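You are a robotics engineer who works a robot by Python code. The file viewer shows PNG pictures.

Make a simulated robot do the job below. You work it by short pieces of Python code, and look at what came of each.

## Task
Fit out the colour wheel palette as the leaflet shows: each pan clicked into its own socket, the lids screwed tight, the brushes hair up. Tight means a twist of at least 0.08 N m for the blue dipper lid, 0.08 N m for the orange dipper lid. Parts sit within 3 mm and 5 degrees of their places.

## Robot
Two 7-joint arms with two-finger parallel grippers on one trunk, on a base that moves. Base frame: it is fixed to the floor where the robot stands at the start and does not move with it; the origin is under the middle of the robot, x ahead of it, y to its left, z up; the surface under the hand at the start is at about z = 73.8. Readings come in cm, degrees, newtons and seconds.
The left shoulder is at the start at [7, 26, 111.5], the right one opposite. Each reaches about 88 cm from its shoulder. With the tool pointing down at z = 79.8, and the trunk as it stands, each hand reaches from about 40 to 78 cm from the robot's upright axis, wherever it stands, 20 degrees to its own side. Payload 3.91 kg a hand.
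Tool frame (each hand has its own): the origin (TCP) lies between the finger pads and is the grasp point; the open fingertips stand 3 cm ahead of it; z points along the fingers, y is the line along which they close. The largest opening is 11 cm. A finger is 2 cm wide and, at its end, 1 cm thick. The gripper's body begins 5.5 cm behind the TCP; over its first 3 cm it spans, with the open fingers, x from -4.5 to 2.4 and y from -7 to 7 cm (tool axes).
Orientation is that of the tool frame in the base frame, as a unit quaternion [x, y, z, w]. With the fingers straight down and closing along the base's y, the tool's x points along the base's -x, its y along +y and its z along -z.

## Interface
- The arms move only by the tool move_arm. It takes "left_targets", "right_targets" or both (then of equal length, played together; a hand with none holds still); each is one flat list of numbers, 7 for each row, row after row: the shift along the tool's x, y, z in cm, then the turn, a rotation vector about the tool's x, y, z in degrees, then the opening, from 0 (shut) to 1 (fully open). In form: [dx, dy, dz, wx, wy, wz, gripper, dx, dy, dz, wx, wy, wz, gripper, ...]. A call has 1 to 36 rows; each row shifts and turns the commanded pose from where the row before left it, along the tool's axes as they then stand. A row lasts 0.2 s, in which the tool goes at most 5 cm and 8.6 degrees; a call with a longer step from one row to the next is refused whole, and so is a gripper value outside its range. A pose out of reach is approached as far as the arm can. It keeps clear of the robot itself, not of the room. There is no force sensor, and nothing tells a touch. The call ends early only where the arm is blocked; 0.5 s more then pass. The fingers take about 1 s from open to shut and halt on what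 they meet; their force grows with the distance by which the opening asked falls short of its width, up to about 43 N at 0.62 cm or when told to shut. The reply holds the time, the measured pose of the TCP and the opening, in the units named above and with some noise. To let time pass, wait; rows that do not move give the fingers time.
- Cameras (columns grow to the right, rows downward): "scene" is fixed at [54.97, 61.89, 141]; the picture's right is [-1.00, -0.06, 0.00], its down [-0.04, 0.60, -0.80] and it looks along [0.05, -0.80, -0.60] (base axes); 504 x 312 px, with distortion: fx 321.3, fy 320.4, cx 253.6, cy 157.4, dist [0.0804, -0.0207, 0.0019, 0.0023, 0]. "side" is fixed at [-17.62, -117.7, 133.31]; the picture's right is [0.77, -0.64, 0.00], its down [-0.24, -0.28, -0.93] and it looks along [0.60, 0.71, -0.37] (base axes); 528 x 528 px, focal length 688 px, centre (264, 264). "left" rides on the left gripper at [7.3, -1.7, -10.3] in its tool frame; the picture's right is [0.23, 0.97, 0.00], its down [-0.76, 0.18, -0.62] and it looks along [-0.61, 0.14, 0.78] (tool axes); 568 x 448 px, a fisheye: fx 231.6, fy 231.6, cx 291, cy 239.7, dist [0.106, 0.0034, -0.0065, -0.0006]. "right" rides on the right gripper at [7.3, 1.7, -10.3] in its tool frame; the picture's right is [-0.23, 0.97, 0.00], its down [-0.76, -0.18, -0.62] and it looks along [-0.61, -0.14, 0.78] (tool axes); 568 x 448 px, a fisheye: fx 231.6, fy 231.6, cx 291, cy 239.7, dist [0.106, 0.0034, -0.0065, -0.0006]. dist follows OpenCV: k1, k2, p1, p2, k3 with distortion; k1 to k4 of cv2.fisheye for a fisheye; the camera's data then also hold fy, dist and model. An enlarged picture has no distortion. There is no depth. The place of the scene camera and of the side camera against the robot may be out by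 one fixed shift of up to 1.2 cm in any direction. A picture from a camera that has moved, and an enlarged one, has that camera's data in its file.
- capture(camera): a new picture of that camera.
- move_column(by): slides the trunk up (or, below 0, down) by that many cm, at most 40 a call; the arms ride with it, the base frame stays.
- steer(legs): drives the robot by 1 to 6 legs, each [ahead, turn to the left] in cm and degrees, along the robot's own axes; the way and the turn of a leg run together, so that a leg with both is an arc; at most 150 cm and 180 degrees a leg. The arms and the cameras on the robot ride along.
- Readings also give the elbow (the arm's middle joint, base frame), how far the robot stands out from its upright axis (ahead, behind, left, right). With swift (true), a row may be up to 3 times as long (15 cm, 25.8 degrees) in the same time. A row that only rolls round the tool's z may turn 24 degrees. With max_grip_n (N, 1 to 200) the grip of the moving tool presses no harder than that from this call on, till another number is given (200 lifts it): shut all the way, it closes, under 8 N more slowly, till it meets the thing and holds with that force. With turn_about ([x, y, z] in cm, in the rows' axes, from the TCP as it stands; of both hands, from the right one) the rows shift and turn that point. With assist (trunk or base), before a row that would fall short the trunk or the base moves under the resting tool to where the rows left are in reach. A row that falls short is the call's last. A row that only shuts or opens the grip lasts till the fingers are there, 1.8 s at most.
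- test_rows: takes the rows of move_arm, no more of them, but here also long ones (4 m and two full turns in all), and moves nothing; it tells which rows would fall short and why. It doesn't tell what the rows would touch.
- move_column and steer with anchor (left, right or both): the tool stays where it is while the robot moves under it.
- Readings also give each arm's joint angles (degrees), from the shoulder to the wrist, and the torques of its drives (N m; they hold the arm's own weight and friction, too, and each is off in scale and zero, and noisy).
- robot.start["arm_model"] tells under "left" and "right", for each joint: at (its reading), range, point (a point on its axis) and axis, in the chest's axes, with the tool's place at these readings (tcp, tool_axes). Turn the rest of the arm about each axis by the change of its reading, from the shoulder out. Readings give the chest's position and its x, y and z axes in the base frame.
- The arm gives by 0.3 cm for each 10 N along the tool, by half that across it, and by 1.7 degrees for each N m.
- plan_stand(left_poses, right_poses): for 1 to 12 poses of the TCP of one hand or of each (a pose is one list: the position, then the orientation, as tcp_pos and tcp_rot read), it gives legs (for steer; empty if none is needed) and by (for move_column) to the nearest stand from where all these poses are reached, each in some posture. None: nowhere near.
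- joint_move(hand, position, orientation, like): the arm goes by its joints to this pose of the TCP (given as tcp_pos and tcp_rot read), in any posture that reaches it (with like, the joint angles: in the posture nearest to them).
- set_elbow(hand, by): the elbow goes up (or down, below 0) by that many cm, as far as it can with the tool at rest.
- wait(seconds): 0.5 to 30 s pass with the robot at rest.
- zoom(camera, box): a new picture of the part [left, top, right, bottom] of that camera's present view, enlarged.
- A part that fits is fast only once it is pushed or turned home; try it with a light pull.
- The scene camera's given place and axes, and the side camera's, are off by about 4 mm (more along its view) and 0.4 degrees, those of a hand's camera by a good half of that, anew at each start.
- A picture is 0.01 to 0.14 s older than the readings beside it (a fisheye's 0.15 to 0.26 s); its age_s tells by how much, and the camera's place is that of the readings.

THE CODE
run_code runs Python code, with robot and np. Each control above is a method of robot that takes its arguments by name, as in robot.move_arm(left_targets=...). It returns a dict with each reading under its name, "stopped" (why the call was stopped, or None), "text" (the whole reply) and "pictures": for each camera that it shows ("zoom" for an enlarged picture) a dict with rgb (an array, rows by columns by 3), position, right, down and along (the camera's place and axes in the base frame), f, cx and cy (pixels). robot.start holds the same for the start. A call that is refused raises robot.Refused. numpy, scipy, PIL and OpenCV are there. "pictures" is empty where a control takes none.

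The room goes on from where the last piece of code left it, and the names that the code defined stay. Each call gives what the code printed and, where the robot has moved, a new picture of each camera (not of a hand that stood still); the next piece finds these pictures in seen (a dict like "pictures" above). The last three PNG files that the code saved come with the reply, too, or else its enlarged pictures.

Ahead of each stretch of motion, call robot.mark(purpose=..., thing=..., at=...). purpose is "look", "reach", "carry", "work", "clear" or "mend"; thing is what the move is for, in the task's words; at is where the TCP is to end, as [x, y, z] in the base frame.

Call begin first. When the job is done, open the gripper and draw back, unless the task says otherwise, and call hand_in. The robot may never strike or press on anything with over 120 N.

Request:
begin()

```text
The code runs in /workdir/runs/start0.
time_s: 0.0
left_tcp_pos: [38.67, -2.48, 107.92]
left_tcp_rot: [0.0, 1.0, 0.0, 0.001]
left_grip_width: 11.0
left_joint angles: [135.1, -1.0, -98.9, 105.7, -66.1, 40.4, -158.1]
left_joint torques: [22.73, 8.13, 7.2, -3.79, -0.02, -0.04, -0.07]
left_elbow: [34.0, 22.11, 138.1]
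right_tcp_pos: [43.39, -46.03, 108.36]
right_tcp_rot: [0.0, 1.0, 0.0, 0.0]
right_grip_width: 10.98
right_joint angles: [-18.3, 137.5, 20.0, 107.4, -68.4, 40.2, 131.8]
right_joint torques: [12.25, 11.39, 7.6, -4.91, -0.13, 0.17, -0.12]
right_elbow: [18.72, -51.11, 137.64]
trunk travel left (down, up): [-62.5, 31.5]
robot x, y, heading: [-0.17, 0.12, 0.1]
stands out: [48.8, 28.4, 32.3, 59.1]
chest position: [0.02, 0.02, 111.43]
chest axes: [[1.0, 0.0, -0.0001], [0.0, 1.0, 0.0002], [0.0001, -0.0002, 1.0]]
at 0 s; pictures: scene, right, left, side
```

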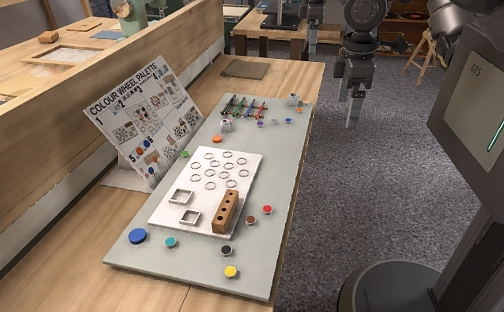

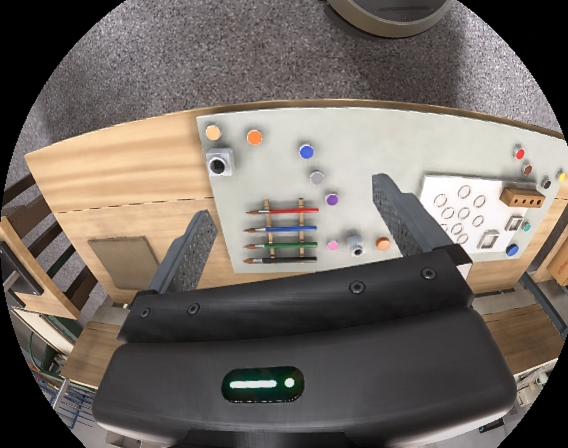

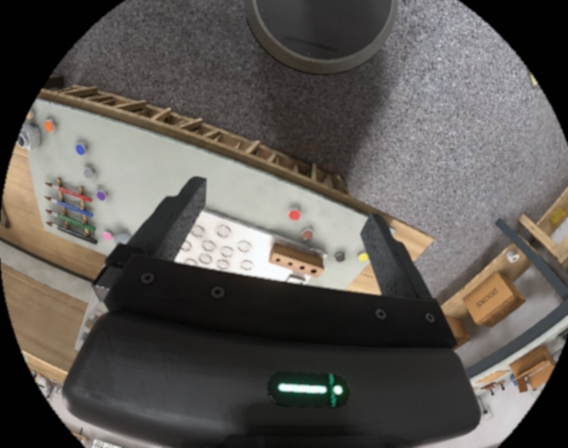

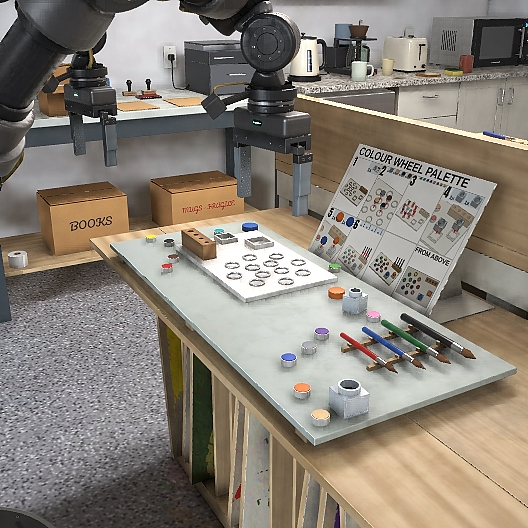

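```python
from PIL import Image
import cv2, json
print(robot.start.keys())
print(json.dumps(robot.start['arm_model']))
def sv(p,name,scale=1):
    im=Image.fromarray(np.asarray(p['rgb'] if isinstance(p,dict) else p).astype(np.uint8))
    if scale!=1: im=im.resize((int(im.width*scale),int(im.height*scale)),Image.LANCZOS)
    im.save(name)
z=robot.zoom(camera='side',box=[300,135,505,325])
print(z.keys(), {k:v for k,v in z['pictures']['zoom'].items() if k!='rgb'}, z['pictures']['zoom']['rgb'].shape)
sv(z['pictures']['zoom'],'a.png')
z=robot.zoom(camera='scene',box=[78,50,210,195])
sv(z['pictures']['zoom'],'b.png')
print(z['text'])
```

```text
dict_keys(['stopped', 'text', 'time_s', 'left_tcp_pos', 'left_tcp_rot', 'left_grip_width', 'left_joint angles', 'left_joint torques', 'left_elbow', 'right_tcp_pos', 'right_tcp_rot', 'right_grip_width', 'right_joint angles', 'right_joint torques', 'right_elbow', 'trunk travel left (down, up)', 'robot x, y, heading', 'stands out', 'chest position', 'chest axes', 'pictures', 'arm_model'])
{"left": {"at": [135.06, -0.98, -98.85, 105.74, -66.13, 40.43, -158.06], "range": [[-66.0, 170.0], [-23.0, 147.0], [-147.0, 147.0], [2.0, 144.0], [-84.0, 84.0], [-115.0, 115.0], [-172.0, 172.0]], "point": [[6.98, 18.8, 0.0], [6.98, 26.04, 0.0], [15.0, 25.85, 8.04], [34.0, 22.34, 26.42], [33.92, -0.51, 21.28], [38.58, -2.39, 15.38], [38.58, -2.39, 9.88]], "axis": [[0.0, -1.0, 0.0002], [-0.708, 0.0001, 0.7062], [-0.7061, 0.0169, -0.7079], [0.7014, 0.1537, -0.696], [-0.706, 0.2843, -0.6487], [0.3737, 0.9276, -0.0001], [-0.0001, 0.0002, 1.0]], "slides": [false, false, false, false, false, false, false], "tcp": [38.58, -2.39, -3.62], "tool_axes": [[-1.0, -0.0001, -0.0001], [-0.0001, 1.0, -0.0002], [0.0001, -0.0002, -1.0]]}, "right": {"at": [-18.27, 137.5, 19.95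, 107.36, -68.39, 40.18, 131.76], "range": [[-66.0, 170.0], [-23.0, 147.0], [-147.0, 147.0], [2.0, 144.0], [-84.0, 84.0], [-115.0, 115.0], [-172.0, 172.0]], "point": [[6.98, -18.76, 0.01], [6.98, -25.99, 0.01], [9.61, -33.66, 7.96], [18.72, -50.77, 26.28], [40.07, -42.29, 21.76], [43.4, -46.02, 15.84], [43.41, -46.03, 10.34]], "axis": [[0.0, -1.0, 0.0002], [-0.9496, 0.0001, 0.3133], [0.231, -0.6754, 0.7003], [-0.1251, 0.6932, 0.7098], [0.5083, -0.5696, 0.6459], [0.7461, 0.6659, 0.0001], [0.0006, -0.0006, -1.0]], "slides": [false, false, false, false, false, false, false], "tcp": [43.41, -46.03, -3.16], "tool_axes": [[-1.0, 0.0003, -0.0006], [0.0003, 1.0, -0.0006], [0.0006, -0.0006, -1.0]]}}
dict_keys(['stopped', 'text', '2.58 times; it has an f, cx and cy of its own', 'pictures']) {'position': array([ -17.62, -117.7 ,  133.31]), 'right': array([ 0.7662, -0.6426,  0.    ]), 'down': array([-0.2378, -0.2835, -0.929 ]), 'along': array([ 0.5969,  0.7118, -0.37  ]), 'f': 1773.0, 'cx': -92.7, 'cy': 351.6, 'age_s': 0.05} (528, 528, 3)
2.16 times; it has an f, cx and cy of its own
at 0 s; pictures: a.png, b.png
```

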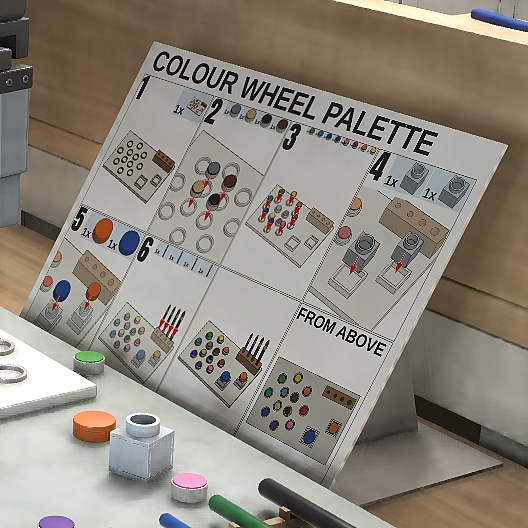

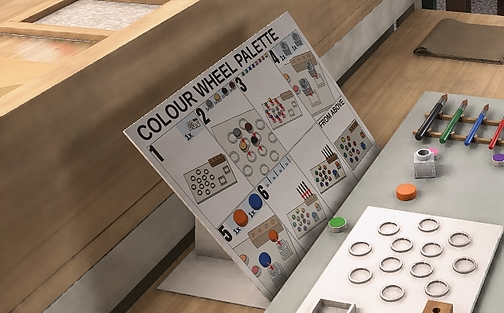

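```python
def Z(cam,box):
    return robot.zoom(camera=cam,box=box)['pictures']['zoom']
zs={}
zs['a']=Z('side',[340,155,420,235]); sv(zs['a'],'a.png',2)
zs['b']=Z('side',[390,170,470,250]); sv(zs['b'],'b.png',2)
zs['c']=Z('side',[385,240,465,320]); sv(zs['c'],'c.png',2)
```

```text
at 0 s; pictures: a.png, b.png, c.png
```

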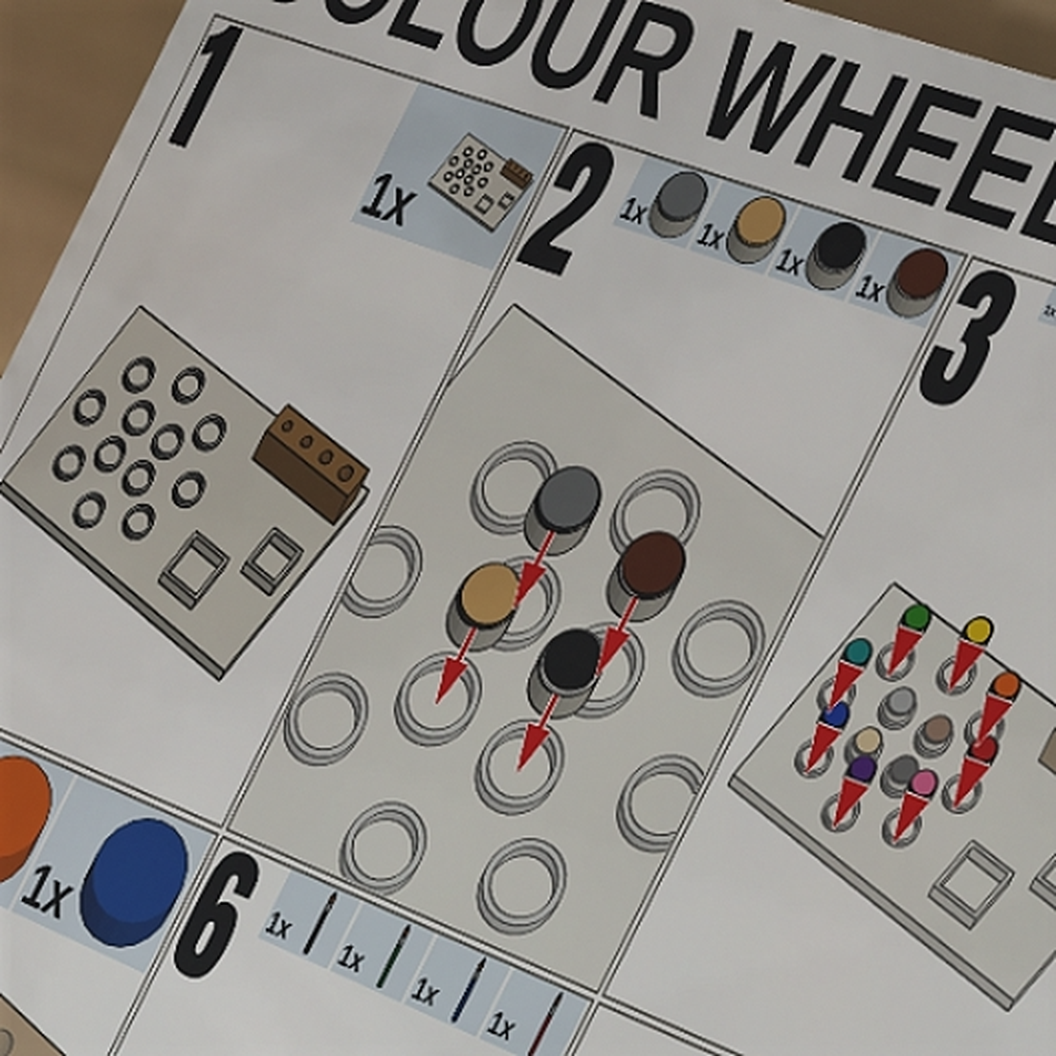

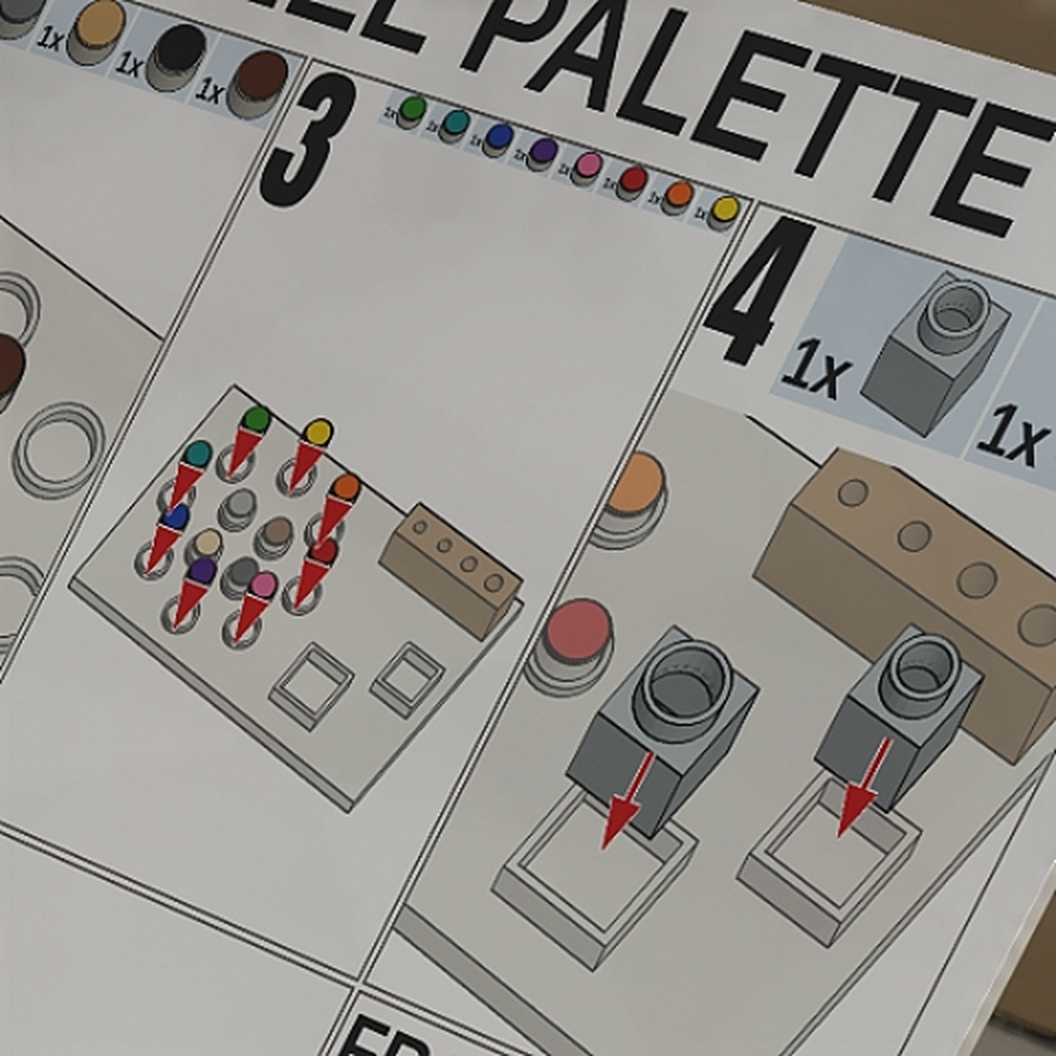

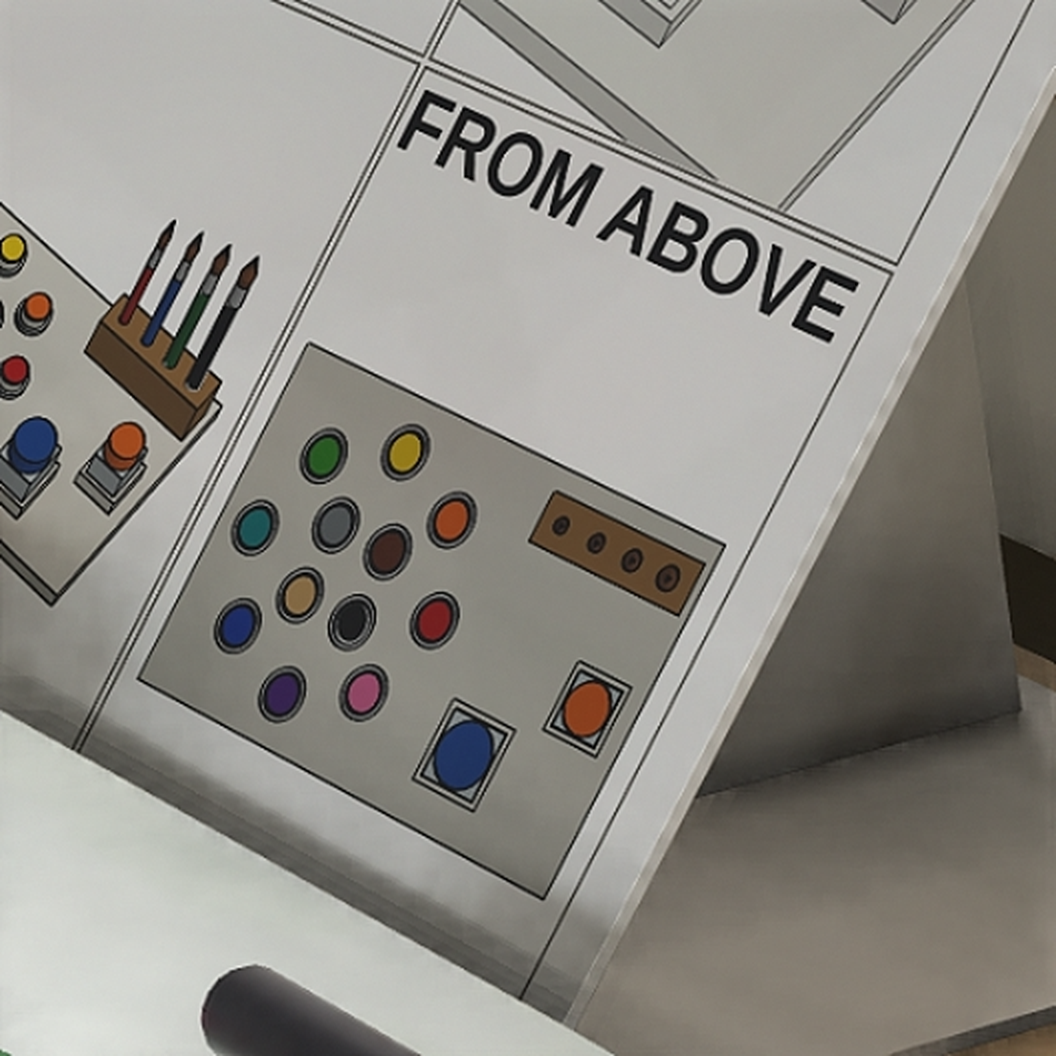

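```python
zs['a']=Z('side',[305,205,385,285]); sv(zs['a'],'a.png',2)
zs['b']=Z('side',[335,230,415,310]); sv(zs['b'],'b.png',2)
zs['c']=Z('side',[170,195,350,325]); sv(zs['c'],'c.png',2)
```

```text
at 0 s; pictures: a.png, b.png, c.png
```

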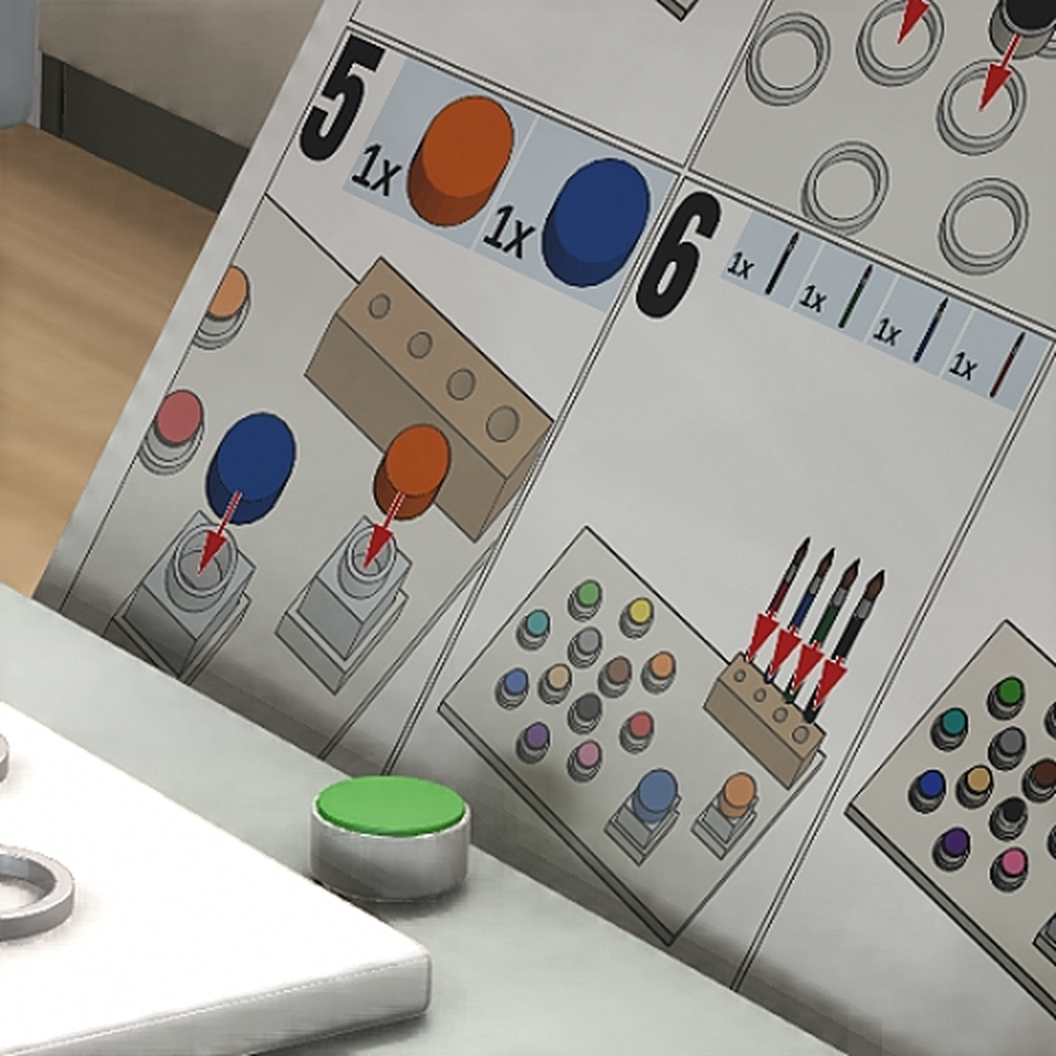

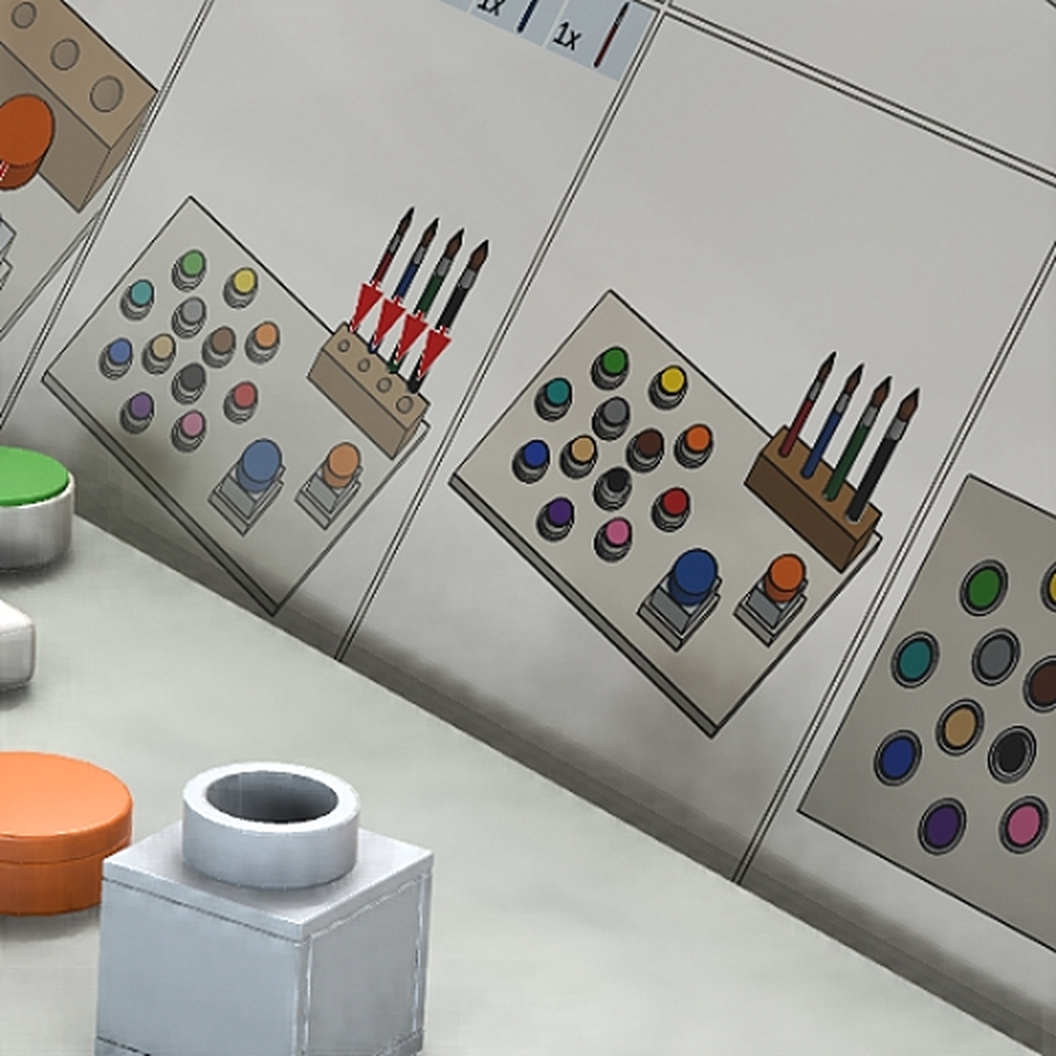

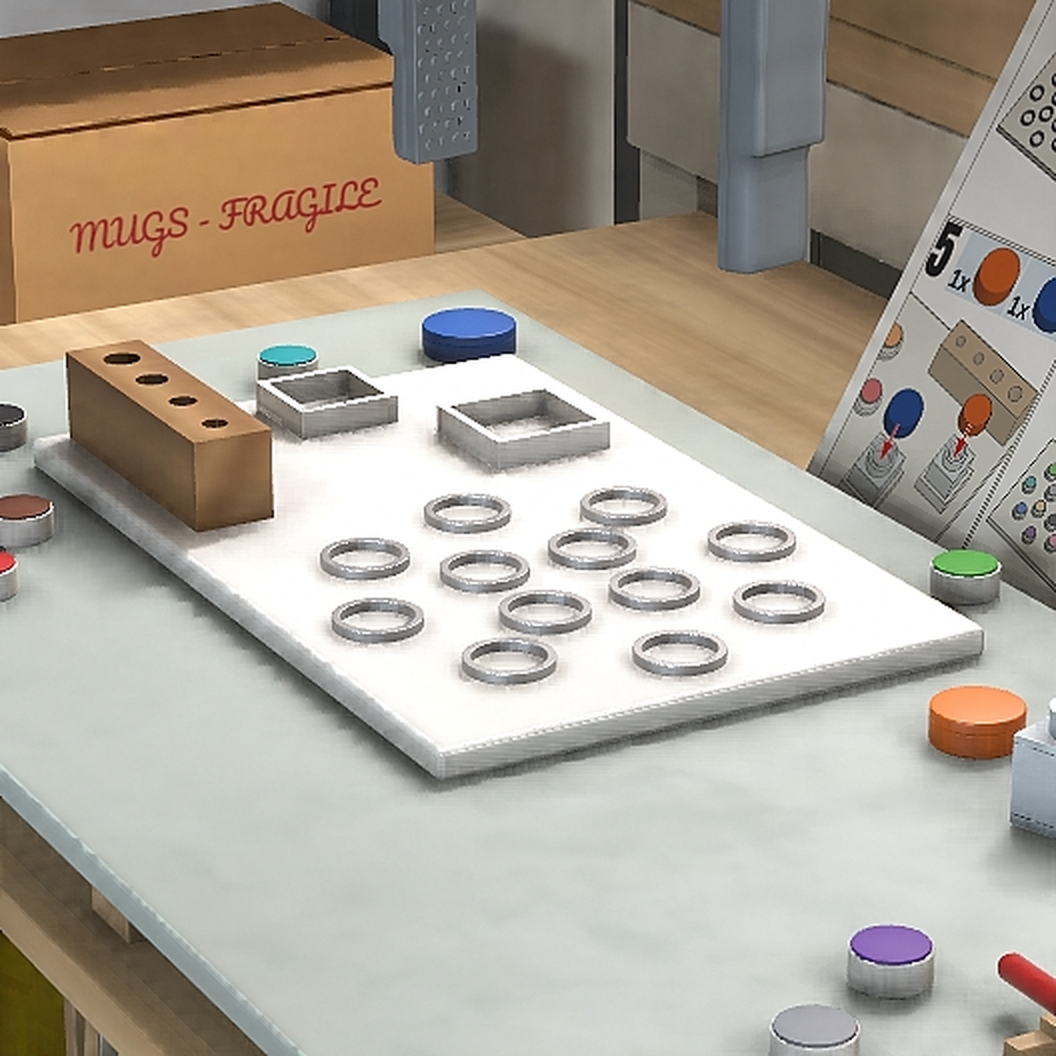

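```python
zs['a']=Z('scene',[100,135,300,300]); sv(zs['a'],'a.png',2.5)
zs['b']=Z('right',[190,105,400,285]); sv(zs['b'],'b.png',2)
zs['c']=Z('side',[265,270,495,450]); sv(zs['c'],'c.png',2)
for k in 'abc': print({kk:v for kk,v in zs[k].items() if kk!='rgb'},zs[k]['rgb'].shape)
print({kk:v for kk,v in robot.start['pictures']['right'].items() if kk!='rgb'})
print({kk:v for kk,v in robot.start['pictures']['scene'].items() if kk!='rgb'})
```

```text
{'position': array([ 54.97,  61.89, 141.  ]), 'right': array([-0.9981, -0.0623,  0.    ]), 'down': array([-0.0376,  0.6028, -0.797 ]), 'along': array([ 0.0496, -0.7954, -0.604 ]), 'f': 616.8, 'cx': 352.9, 'cy': 43.0, 'age_s': 0.048} (313, 504, 3)
{'position': array([ 36.11, -44.32, 118.58]), 'right': array([2.269e-01, 9.739e-01, 3.000e-04]), 'down': array([ 0.7607, -0.1774,  0.6243]), 'along': array([ 0.6081, -0.1414, -0.7812]), 'f': 547.1, 'cx': 271.8, 'cy': 409.8, 'age_s': 0.195} (568, 568, 3)
{'position': array([ -17.62, -117.7 ,  133.31]), 'right': array([ 0.7662, -0.6426,  0.    ]), 'down': array([-0.2378, -0.2835, -0.929 ]), 'along': array([ 0.5969,  0.7118, -0.37  ]), 'f': 1580.3, 'cx': -2.3, 'cy': 43.6, 'age_s': 0.05} (528, 528, 3)
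{'position': array([ 36.11, -44.32, 118.58]), 'right': array([2.269e-01, 9.739e-01, 3.000e-04]), 'down': array([ 0.7607, -0.1774,  0.6243]), 'along': array([ 0.6081, -0.1414, -0.7812]), 'f': 231.6, 'cx': 291.0, 'cy': 239.7, 'fy': 231.6, 'dist': array([ 0.106 ,  0.0034, -0.0065, -0.0006]), 'model': 'fisheye', 'age_s': 0.195}
{'position': array([ 54.97,  61.89, 141.  ]), 'right': array([-0.9981, -0.0623,  0.    ]), 'down': array([-0.0376,  0.6028, -0.797 ]), 'along': array([ 0.0496, -0.7954, -0.604 ]), 'f': 321.3, 'cx': 253.6, 'cy': 157.4, 'fy': 320.4, 'dist': array([ 0.0804, -0.0207,  0.0019,  0.0023,  0.    ]), 'model': 'radial', 'age_s': 0.048}
at 0 s; pictures: a.png, b.png, c.png
```

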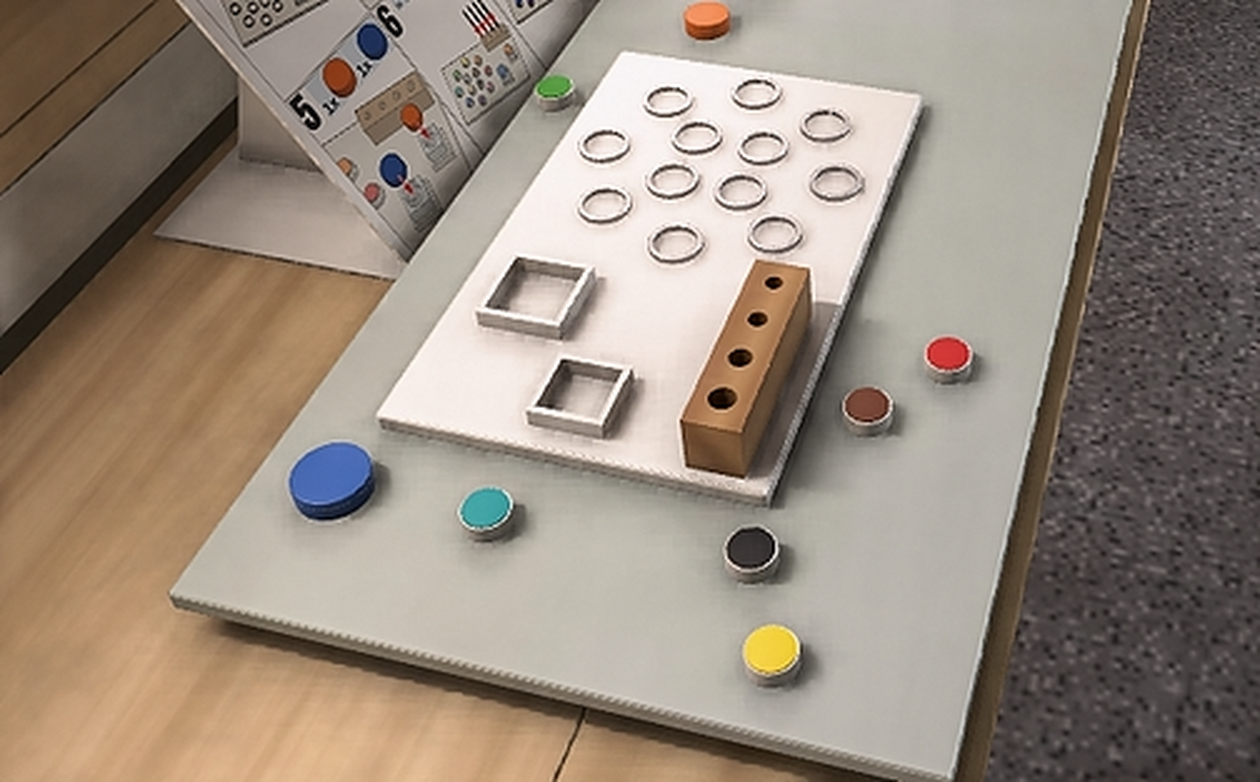

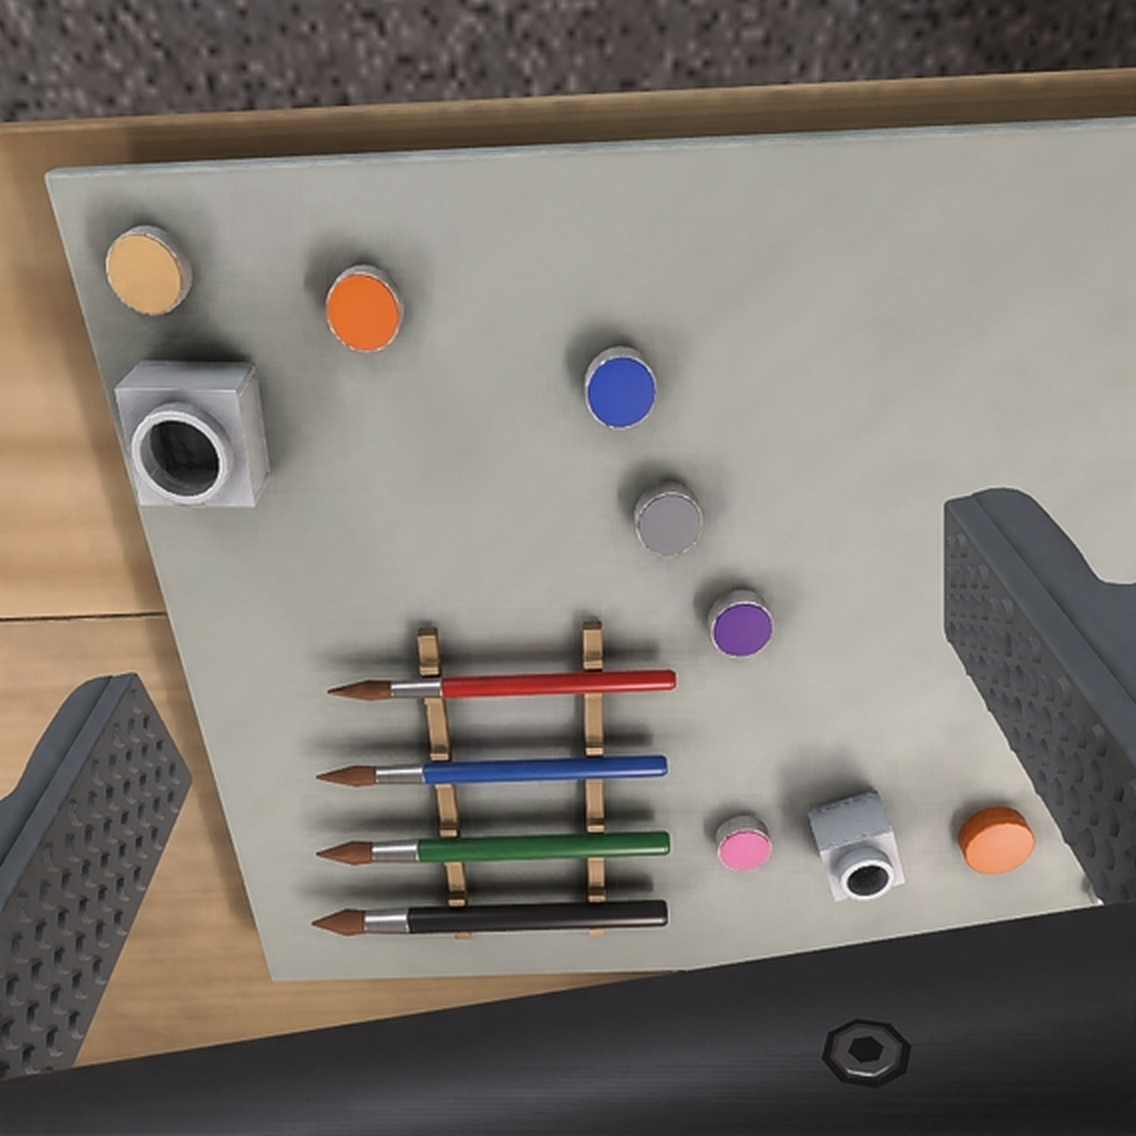

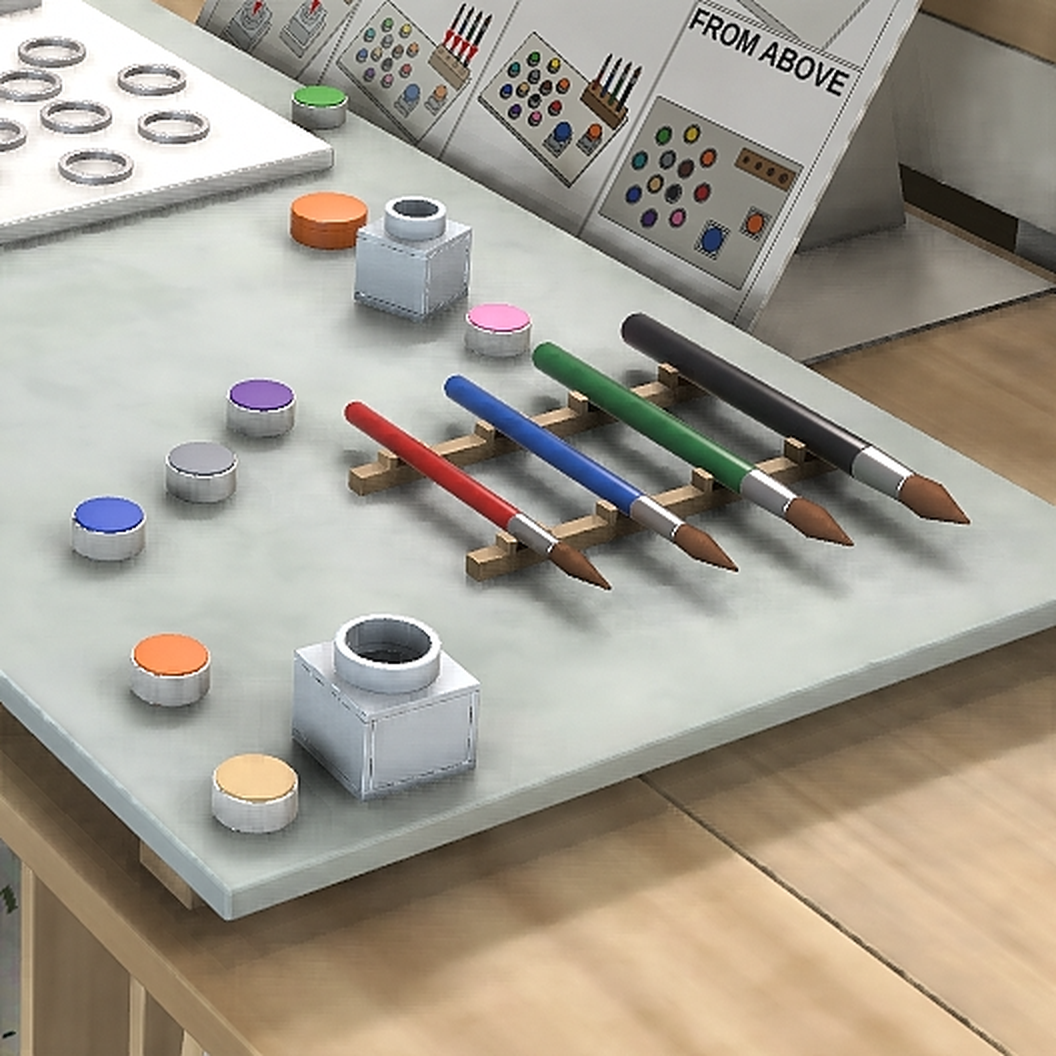

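```python
from scipy.spatial.transform import Rotation as Rot
from scipy.optimize import least_squares
from scipy import ndimage as ndi
np.set_printoptions(precision=3,suppress=True,linewidth=160)
def camR(p):
    M=np.array([p['right'],p['down'],p['along']],float).T
    U,S,Vt=np.linalg.svd(M); return U@Vt
def proj_c(p,Xc):
    Xc=np.atleast_2d(Xc)
    x=Xc[:,0]/Xc[:,2]; y=Xc[:,1]/Xc[:,2]
    m=p.get('model')
    fy=p.get('fy',p['f'])
    if m=='fisheye':
        k=p['dist']; r=np.hypot(Xc[:,0],Xc[:,1]); th=np.arctan2(r,Xc[:,2])
        td=th*(1+k[0]*th**2+k[1]*th**4+k[2]*th**6+k[3]*th**8)
        x=Xc[:,0]/np.maximum(r,1e-9)*td; y=Xc[:,1]/np.maximum(r,1e-9)*td
    elif m=='radial':
        k=p['dist']; r2=x*x+y*y; rad=1+k[0]*r2+k[1]*r2*r2
        x,y=x*rad+2*k[2]*x*y+k[3]*(r2+2*x*x), y*rad+k[2]*(r2+2*y*y)+2*k[3]*x*y
    return np.stack([p['f']*x+p['cx'],fy*y+p['cy']],1)
def proj(p,X):
    return proj_c(p,(np.atleast_2d(X)-p['position'])@camR(p))
def ray(p,uv):
    uv=np.atleast_2d(np.array(uv,float))
    assert p.get('model') is None
    d=np.stack([(uv[:,0]-p['cx'])/p['f'],(uv[:,1]-p['cy'])/p['f'],np.ones(len(uv))],1)@camR(p).T
    return d/np.linalg.norm(d,axis=1)[:,None]
def hit(p,uv,z):
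    d=ray(p,uv); t=(z-p['position'][2])/d[:,2]
    return p['position']+d*t[:,None]
def tri(obs):
    A=np.zeros((3,3));b=np.zeros(3)
    for p,uv in obs:
        d=ray(p,uv)[0];M=np.eye(3)-np.outer(d,d);A+=M;b+=M@p['position']
    X=np.linalg.solve(A,b)
    return X,[np.linalg.norm(np.cross(ray(p,uv)[0],X-p['position'])) for p,uv in obs]
pb={'tan':(145,274),'orange':(363,312),'blue':(620,392),'grey':(668,523),'purple':(742,630),'pink':(745,850),'lidO':(1000,846),'dipL':(180,456),'dipS':(867,877)}
pc={'tan':(255,777),'orange':(170,654),'blue':(107,514),'grey':(201,458),'purple':(262,394),'pink':(498,317),'lidO':(329,207),'dipL':(387,640),'dipS':(415,208)}
rough={}
for k in pb:
    X,e=tri([(zs['b'],np.array(pb[k])/2),(zs['c'],np.array(pc[k])/2)]); print(k,X,np.round(e,2)); rough[k]=X
pa={'green':(554,87),'red':(948,354),'brown':(867,404),'black':(751,548),'yellow':(771,649),'teal':(486,507),'lidB':(332,474),'lidO':(707,15)}
for k in pa:
    X=hit(zs['a'],np.array(pa[k])/2.5,75.4)[0]; print(k,X)
    if k not in rough: rough[k]=X
rings=[(668,100),(756,92),(825,124),(836,182),(775,232),(676,242),(604,203),(604,144),(697,136),(764,146),(741,190),(672,179)]
for r in rings: print(hit(zs['a'],np.array(r)/2.5,75.4))
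for r in [(624,52),(922,95),(768,495),(377,415)]: print('pal',hit(zs['a'],np.array(r)/2.5,75.0))
```

```text
tan [ 41.569 -59.602  77.579] [0.03 0.03]
orange [ 44.417 -52.72   77.553] [0.04 0.04]
blue [ 49.116 -44.438  77.525] [0.09 0.09]
grey [ 54.534 -43.539  77.519] [0.06 0.06]
purple [ 59.954 -41.239  77.47 ] [0.07 0.07]
pink [ 72.069 -42.507  77.487] [0.12 0.12]
lidO [ 74.785 -30.294  77.397] [0.08 0.08]
dipL [ 46.87  -59.942  80.518] [0.02 0.02]
dipS [ 72.519 -37.298  80.377] [0.08 0.08]
green [ 83.999 -25.466  75.4  ]
red [55.065 -1.049 75.4  ]
brown [59.498  3.076 75.4  ]
black [64.738 13.149 75.4  ]
yellow [63.017 18.898 75.4  ]
teal [78.957 11.444 75.4  ]
lidB [87.78   9.807 75.4  ]
lidO [ 74.468 -35.359  75.4  ]
[[ 75.573 -24.435  75.4  ]]
[[ 69.468 -25.77   75.4  ]]
[[ 64.21  -22.361  75.4  ]]
[[ 62.908 -16.161  75.4  ]]
[[ 66.356 -10.982  75.4  ]]
[[72.486 -9.653 75.4  ]]
[[ 77.801 -13.099  75.4  ]]
[[ 79.071 -19.2    75.4  ]]
[[ 72.87  -20.471  75.4  ]]
[[ 68.137 -19.663  75.4  ]]
[[ 69.075 -14.955  75.4  ]]
[[ 73.799 -15.792  75.4  ]]
pal [[ 79.994 -30.656  75.   ]]
pal [[ 57.643 -26.686  75.   ]]
pal [[64.335  9.425 75.   ]]
pal [[86.905  5.242 75.   ]]
at 0 s; pictures: none, as the robot has not moved
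```

```python
for k in pa:
    if k!='lidO': rough[k]=hit(zs['a'],np.array(pa[k])/2.5,77.5)[0]
rings0=np.array([hit(zs['a'],np.array(r)/2.5,77.6)[0] for r in rings])
print({k:v.round(1) for k,v in rough.items()}); print(rings0)
base=dict(robot.start['pictures'])
SZ={'scene':(504,312),'side':(528,528),'left':(568,448),'right':(568,448)}
def zoom_at(cam,X,mag=6,ref=None):
    ref=ref or base[cam]
    uv=proj(ref,X)[0]; W,H=SZ[cam]
    w=W/mag; h=H/mag
    if cam in('left','right'): h=w
    l=min(max(uv[0]-w/2,0),W-w); t=min(max(uv[1]-h/2,0),H-h)
    p=Z(cam,[float(l),float(t),float(l+w),float(t+h)]); p['cam']=cam
    return p
tiles={}
for cam in ['scene','side','left','right']:
    for k,X in rough.items():
        uv=proj(base[cam],X)[0]
        if 0<uv[0]<SZ[cam][0] and 0<uv[1]<SZ[cam][1]:
            try: tiles[cam,k]=zoom_at(cam,X)
            except Exception as e: print(cam,k,e)
def crop(p,X,half,out=200):
    uv=proj(p,X)[0]
    d=(np.array(X)-p['position'])@camR(p)
    hp=half*p['f']/d[2]
    s=out/(2*hp)
    M=np.array([[s,0,out/2-0.5-s*(uv[0]-0.5)],[0,s,out/2-0.5-s*(uv[1]-0.5)]])
    return cv2.warpAffine(np.asarray(p['rgb']).astype(np.uint8),M,(out,out),flags=cv2.INTER_CUBIC)
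keys=list(rough)
for name,ks in (('a.png',keys[:8]),('b.png',keys[8:])):
    rows=[]
    for cam in ['scene','side','left','right']:
        rows.append(np.hstack([crop(tiles[cam,k],rough[k],3) if (cam,k) in tiles else np.zeros((200,200,3),np.uint8) for k in ks]))
    sv(np.vstack(rows),name)
print(keys)
```

```text
{'tan': array([ 41.6, -59.6,  77.6]), 'orange': array([ 44.4, -52.7,  77.6]), 'blue': array([ 49.1, -44.4,  77.5]), 'grey': array([ 54.5, -43.5,  77.5]), 'purple': array([ 60. , -41.2,  77.5]), 'pink': array([ 72.1, -42.5,  77.5]), 'lidO': array([ 74.8, -30.3,  77.4]), 'dipL': array([ 46.9, -59.9,  80.5]), 'dipS': array([ 72.5, -37.3,  80.4]), 'green': array([ 83.1, -22.7,  77.5]), 'red': array([55.1,  1. , 77.5]), 'brown': array([59.4,  5. , 77.5]), 'black': array([64.4, 14.7, 77.5]), 'yellow': array([62.8, 20.3, 77.5]), 'teal': array([78.2, 13.1, 77.5]), 'lidB': array([86.7, 11.5, 77.5])}
[[ 74.882 -21.54   77.6  ]
 [ 68.982 -22.83   77.6  ]
 [ 63.9   -19.536  77.6  ]
 [ 62.642 -13.543  77.6  ]
 [ 65.975  -8.539  77.6  ]
 [ 71.899  -7.254  77.6  ]
 [ 77.036 -10.584  77.6  ]
 [ 78.263 -16.48   77.6  ]
 [ 72.27  -17.709  77.6  ]
 [ 67.695 -16.928  77.6  ]
 [ 68.602 -12.378  77.6  ]
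 [ 73.167 -13.187  77.6  ]]
['tan', 'orange', 'blue', 'grey', 'purple', 'pink', 'lidO', 'dipL', 'dipS', 'green', 'red', 'brown', 'black', 'yellow', 'teal', 'lidB']
at 0 s; pictures: a.png, b.png
```

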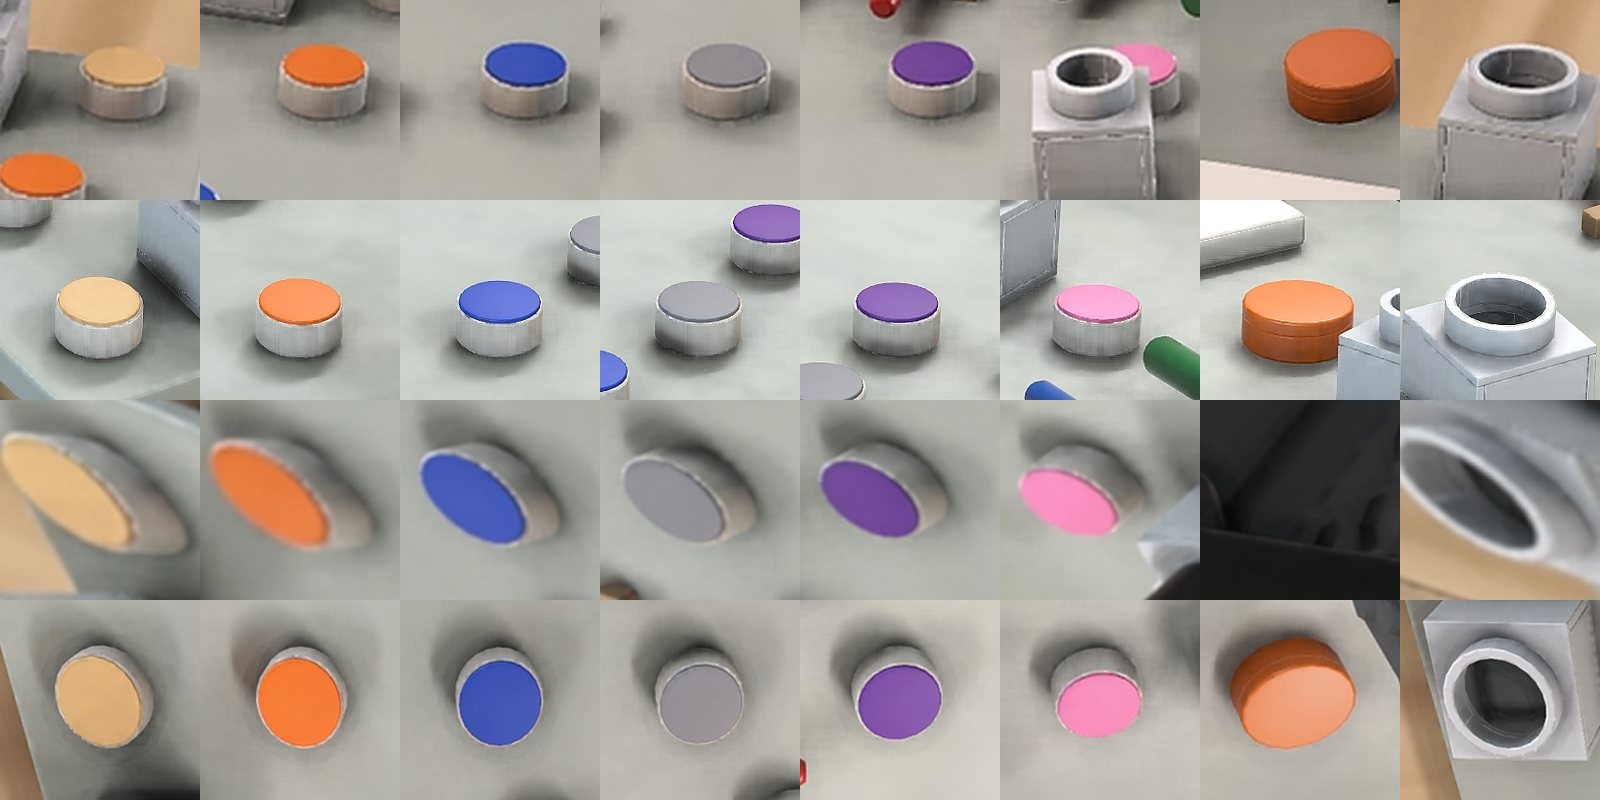

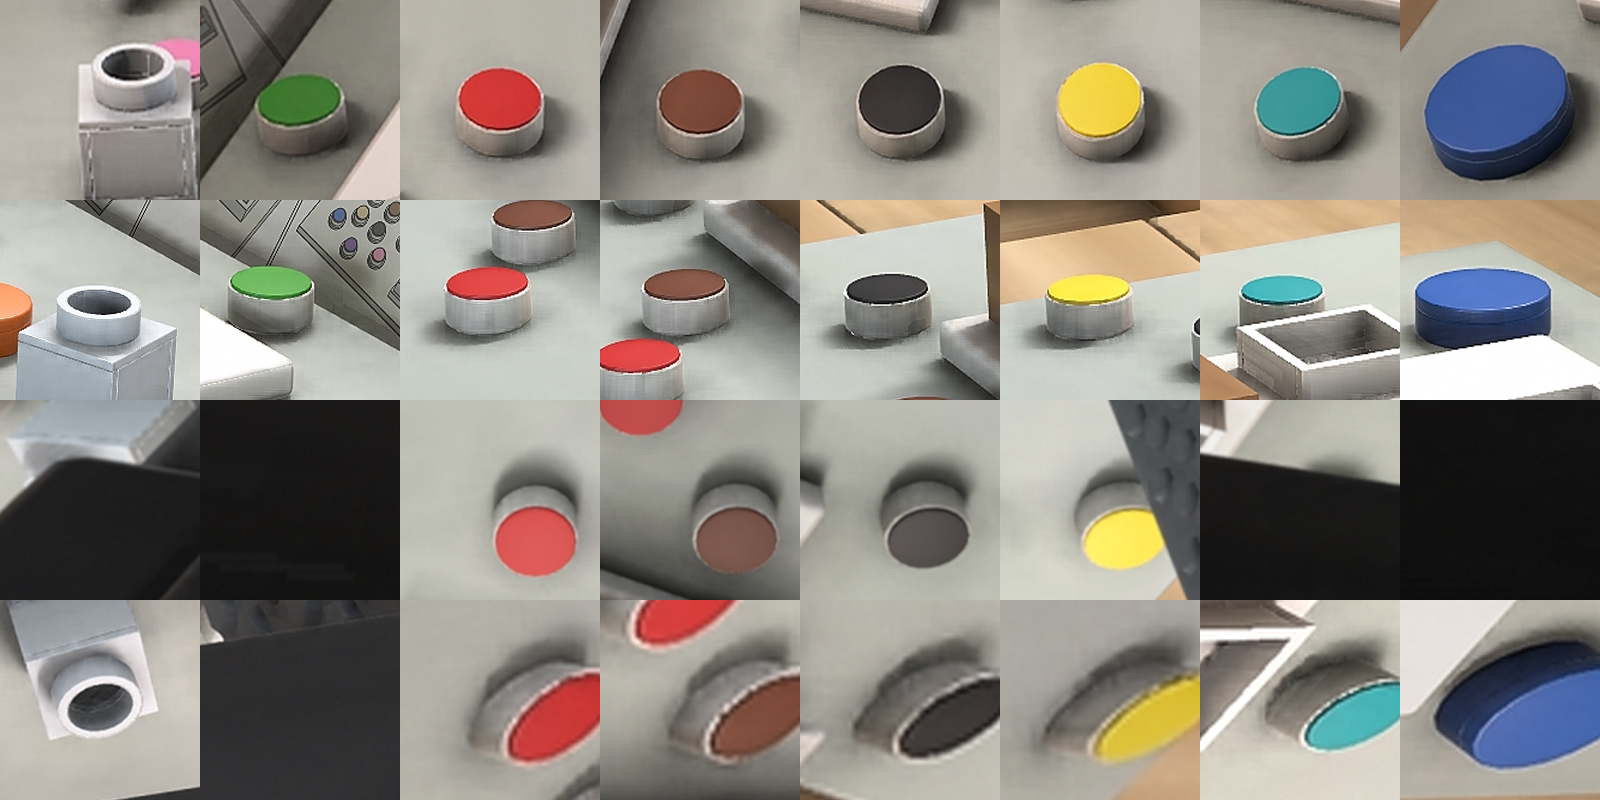

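```python
def topview(p,c,half,z,res=0.02):
    # orthographic view of plane z; image right = -y, image down = -x
    n=int(round(2*half/res)); g=(np.arange(n)+0.5)*res-half
    X=c[0]-g[:,None]+0*g[None,:]; Y=c[1]-g[None,:]+0*g[:,None]
    uv=proj(p,np.stack([X.ravel(),Y.ravel(),np.full(X.size,z)],1)).reshape(n,n,2)-0.5
    im=cv2.remap(np.asarray(p['rgb']).astype(np.uint8),uv[...,0].astype(np.float32),uv[...,1].astype(np.float32),cv2.INTER_CUBIC)
    return im,X,Y
pz={}
pz['scene']=zoom_at('scene',[70.4,-15,77.6],mag=5.5)
pz['side']=zoom_at('side',[70.4,-15,77.6],mag=5)
pz['right']=zoom_at('right',[70.0,-14,77.6],mag=6)
pz['left']=zoom_at('left',[67,-14,77.6],mag=5)
sv(pz['scene'],'a.png',2.5); sv(pz['side'],'b.png',2)
sv(np.hstack([pz['right']['rgb'],pz['left']['rgb']]),'c.png',1.5)
```

```text
at 0 s; pictures: a.png, b.png, c.png
```

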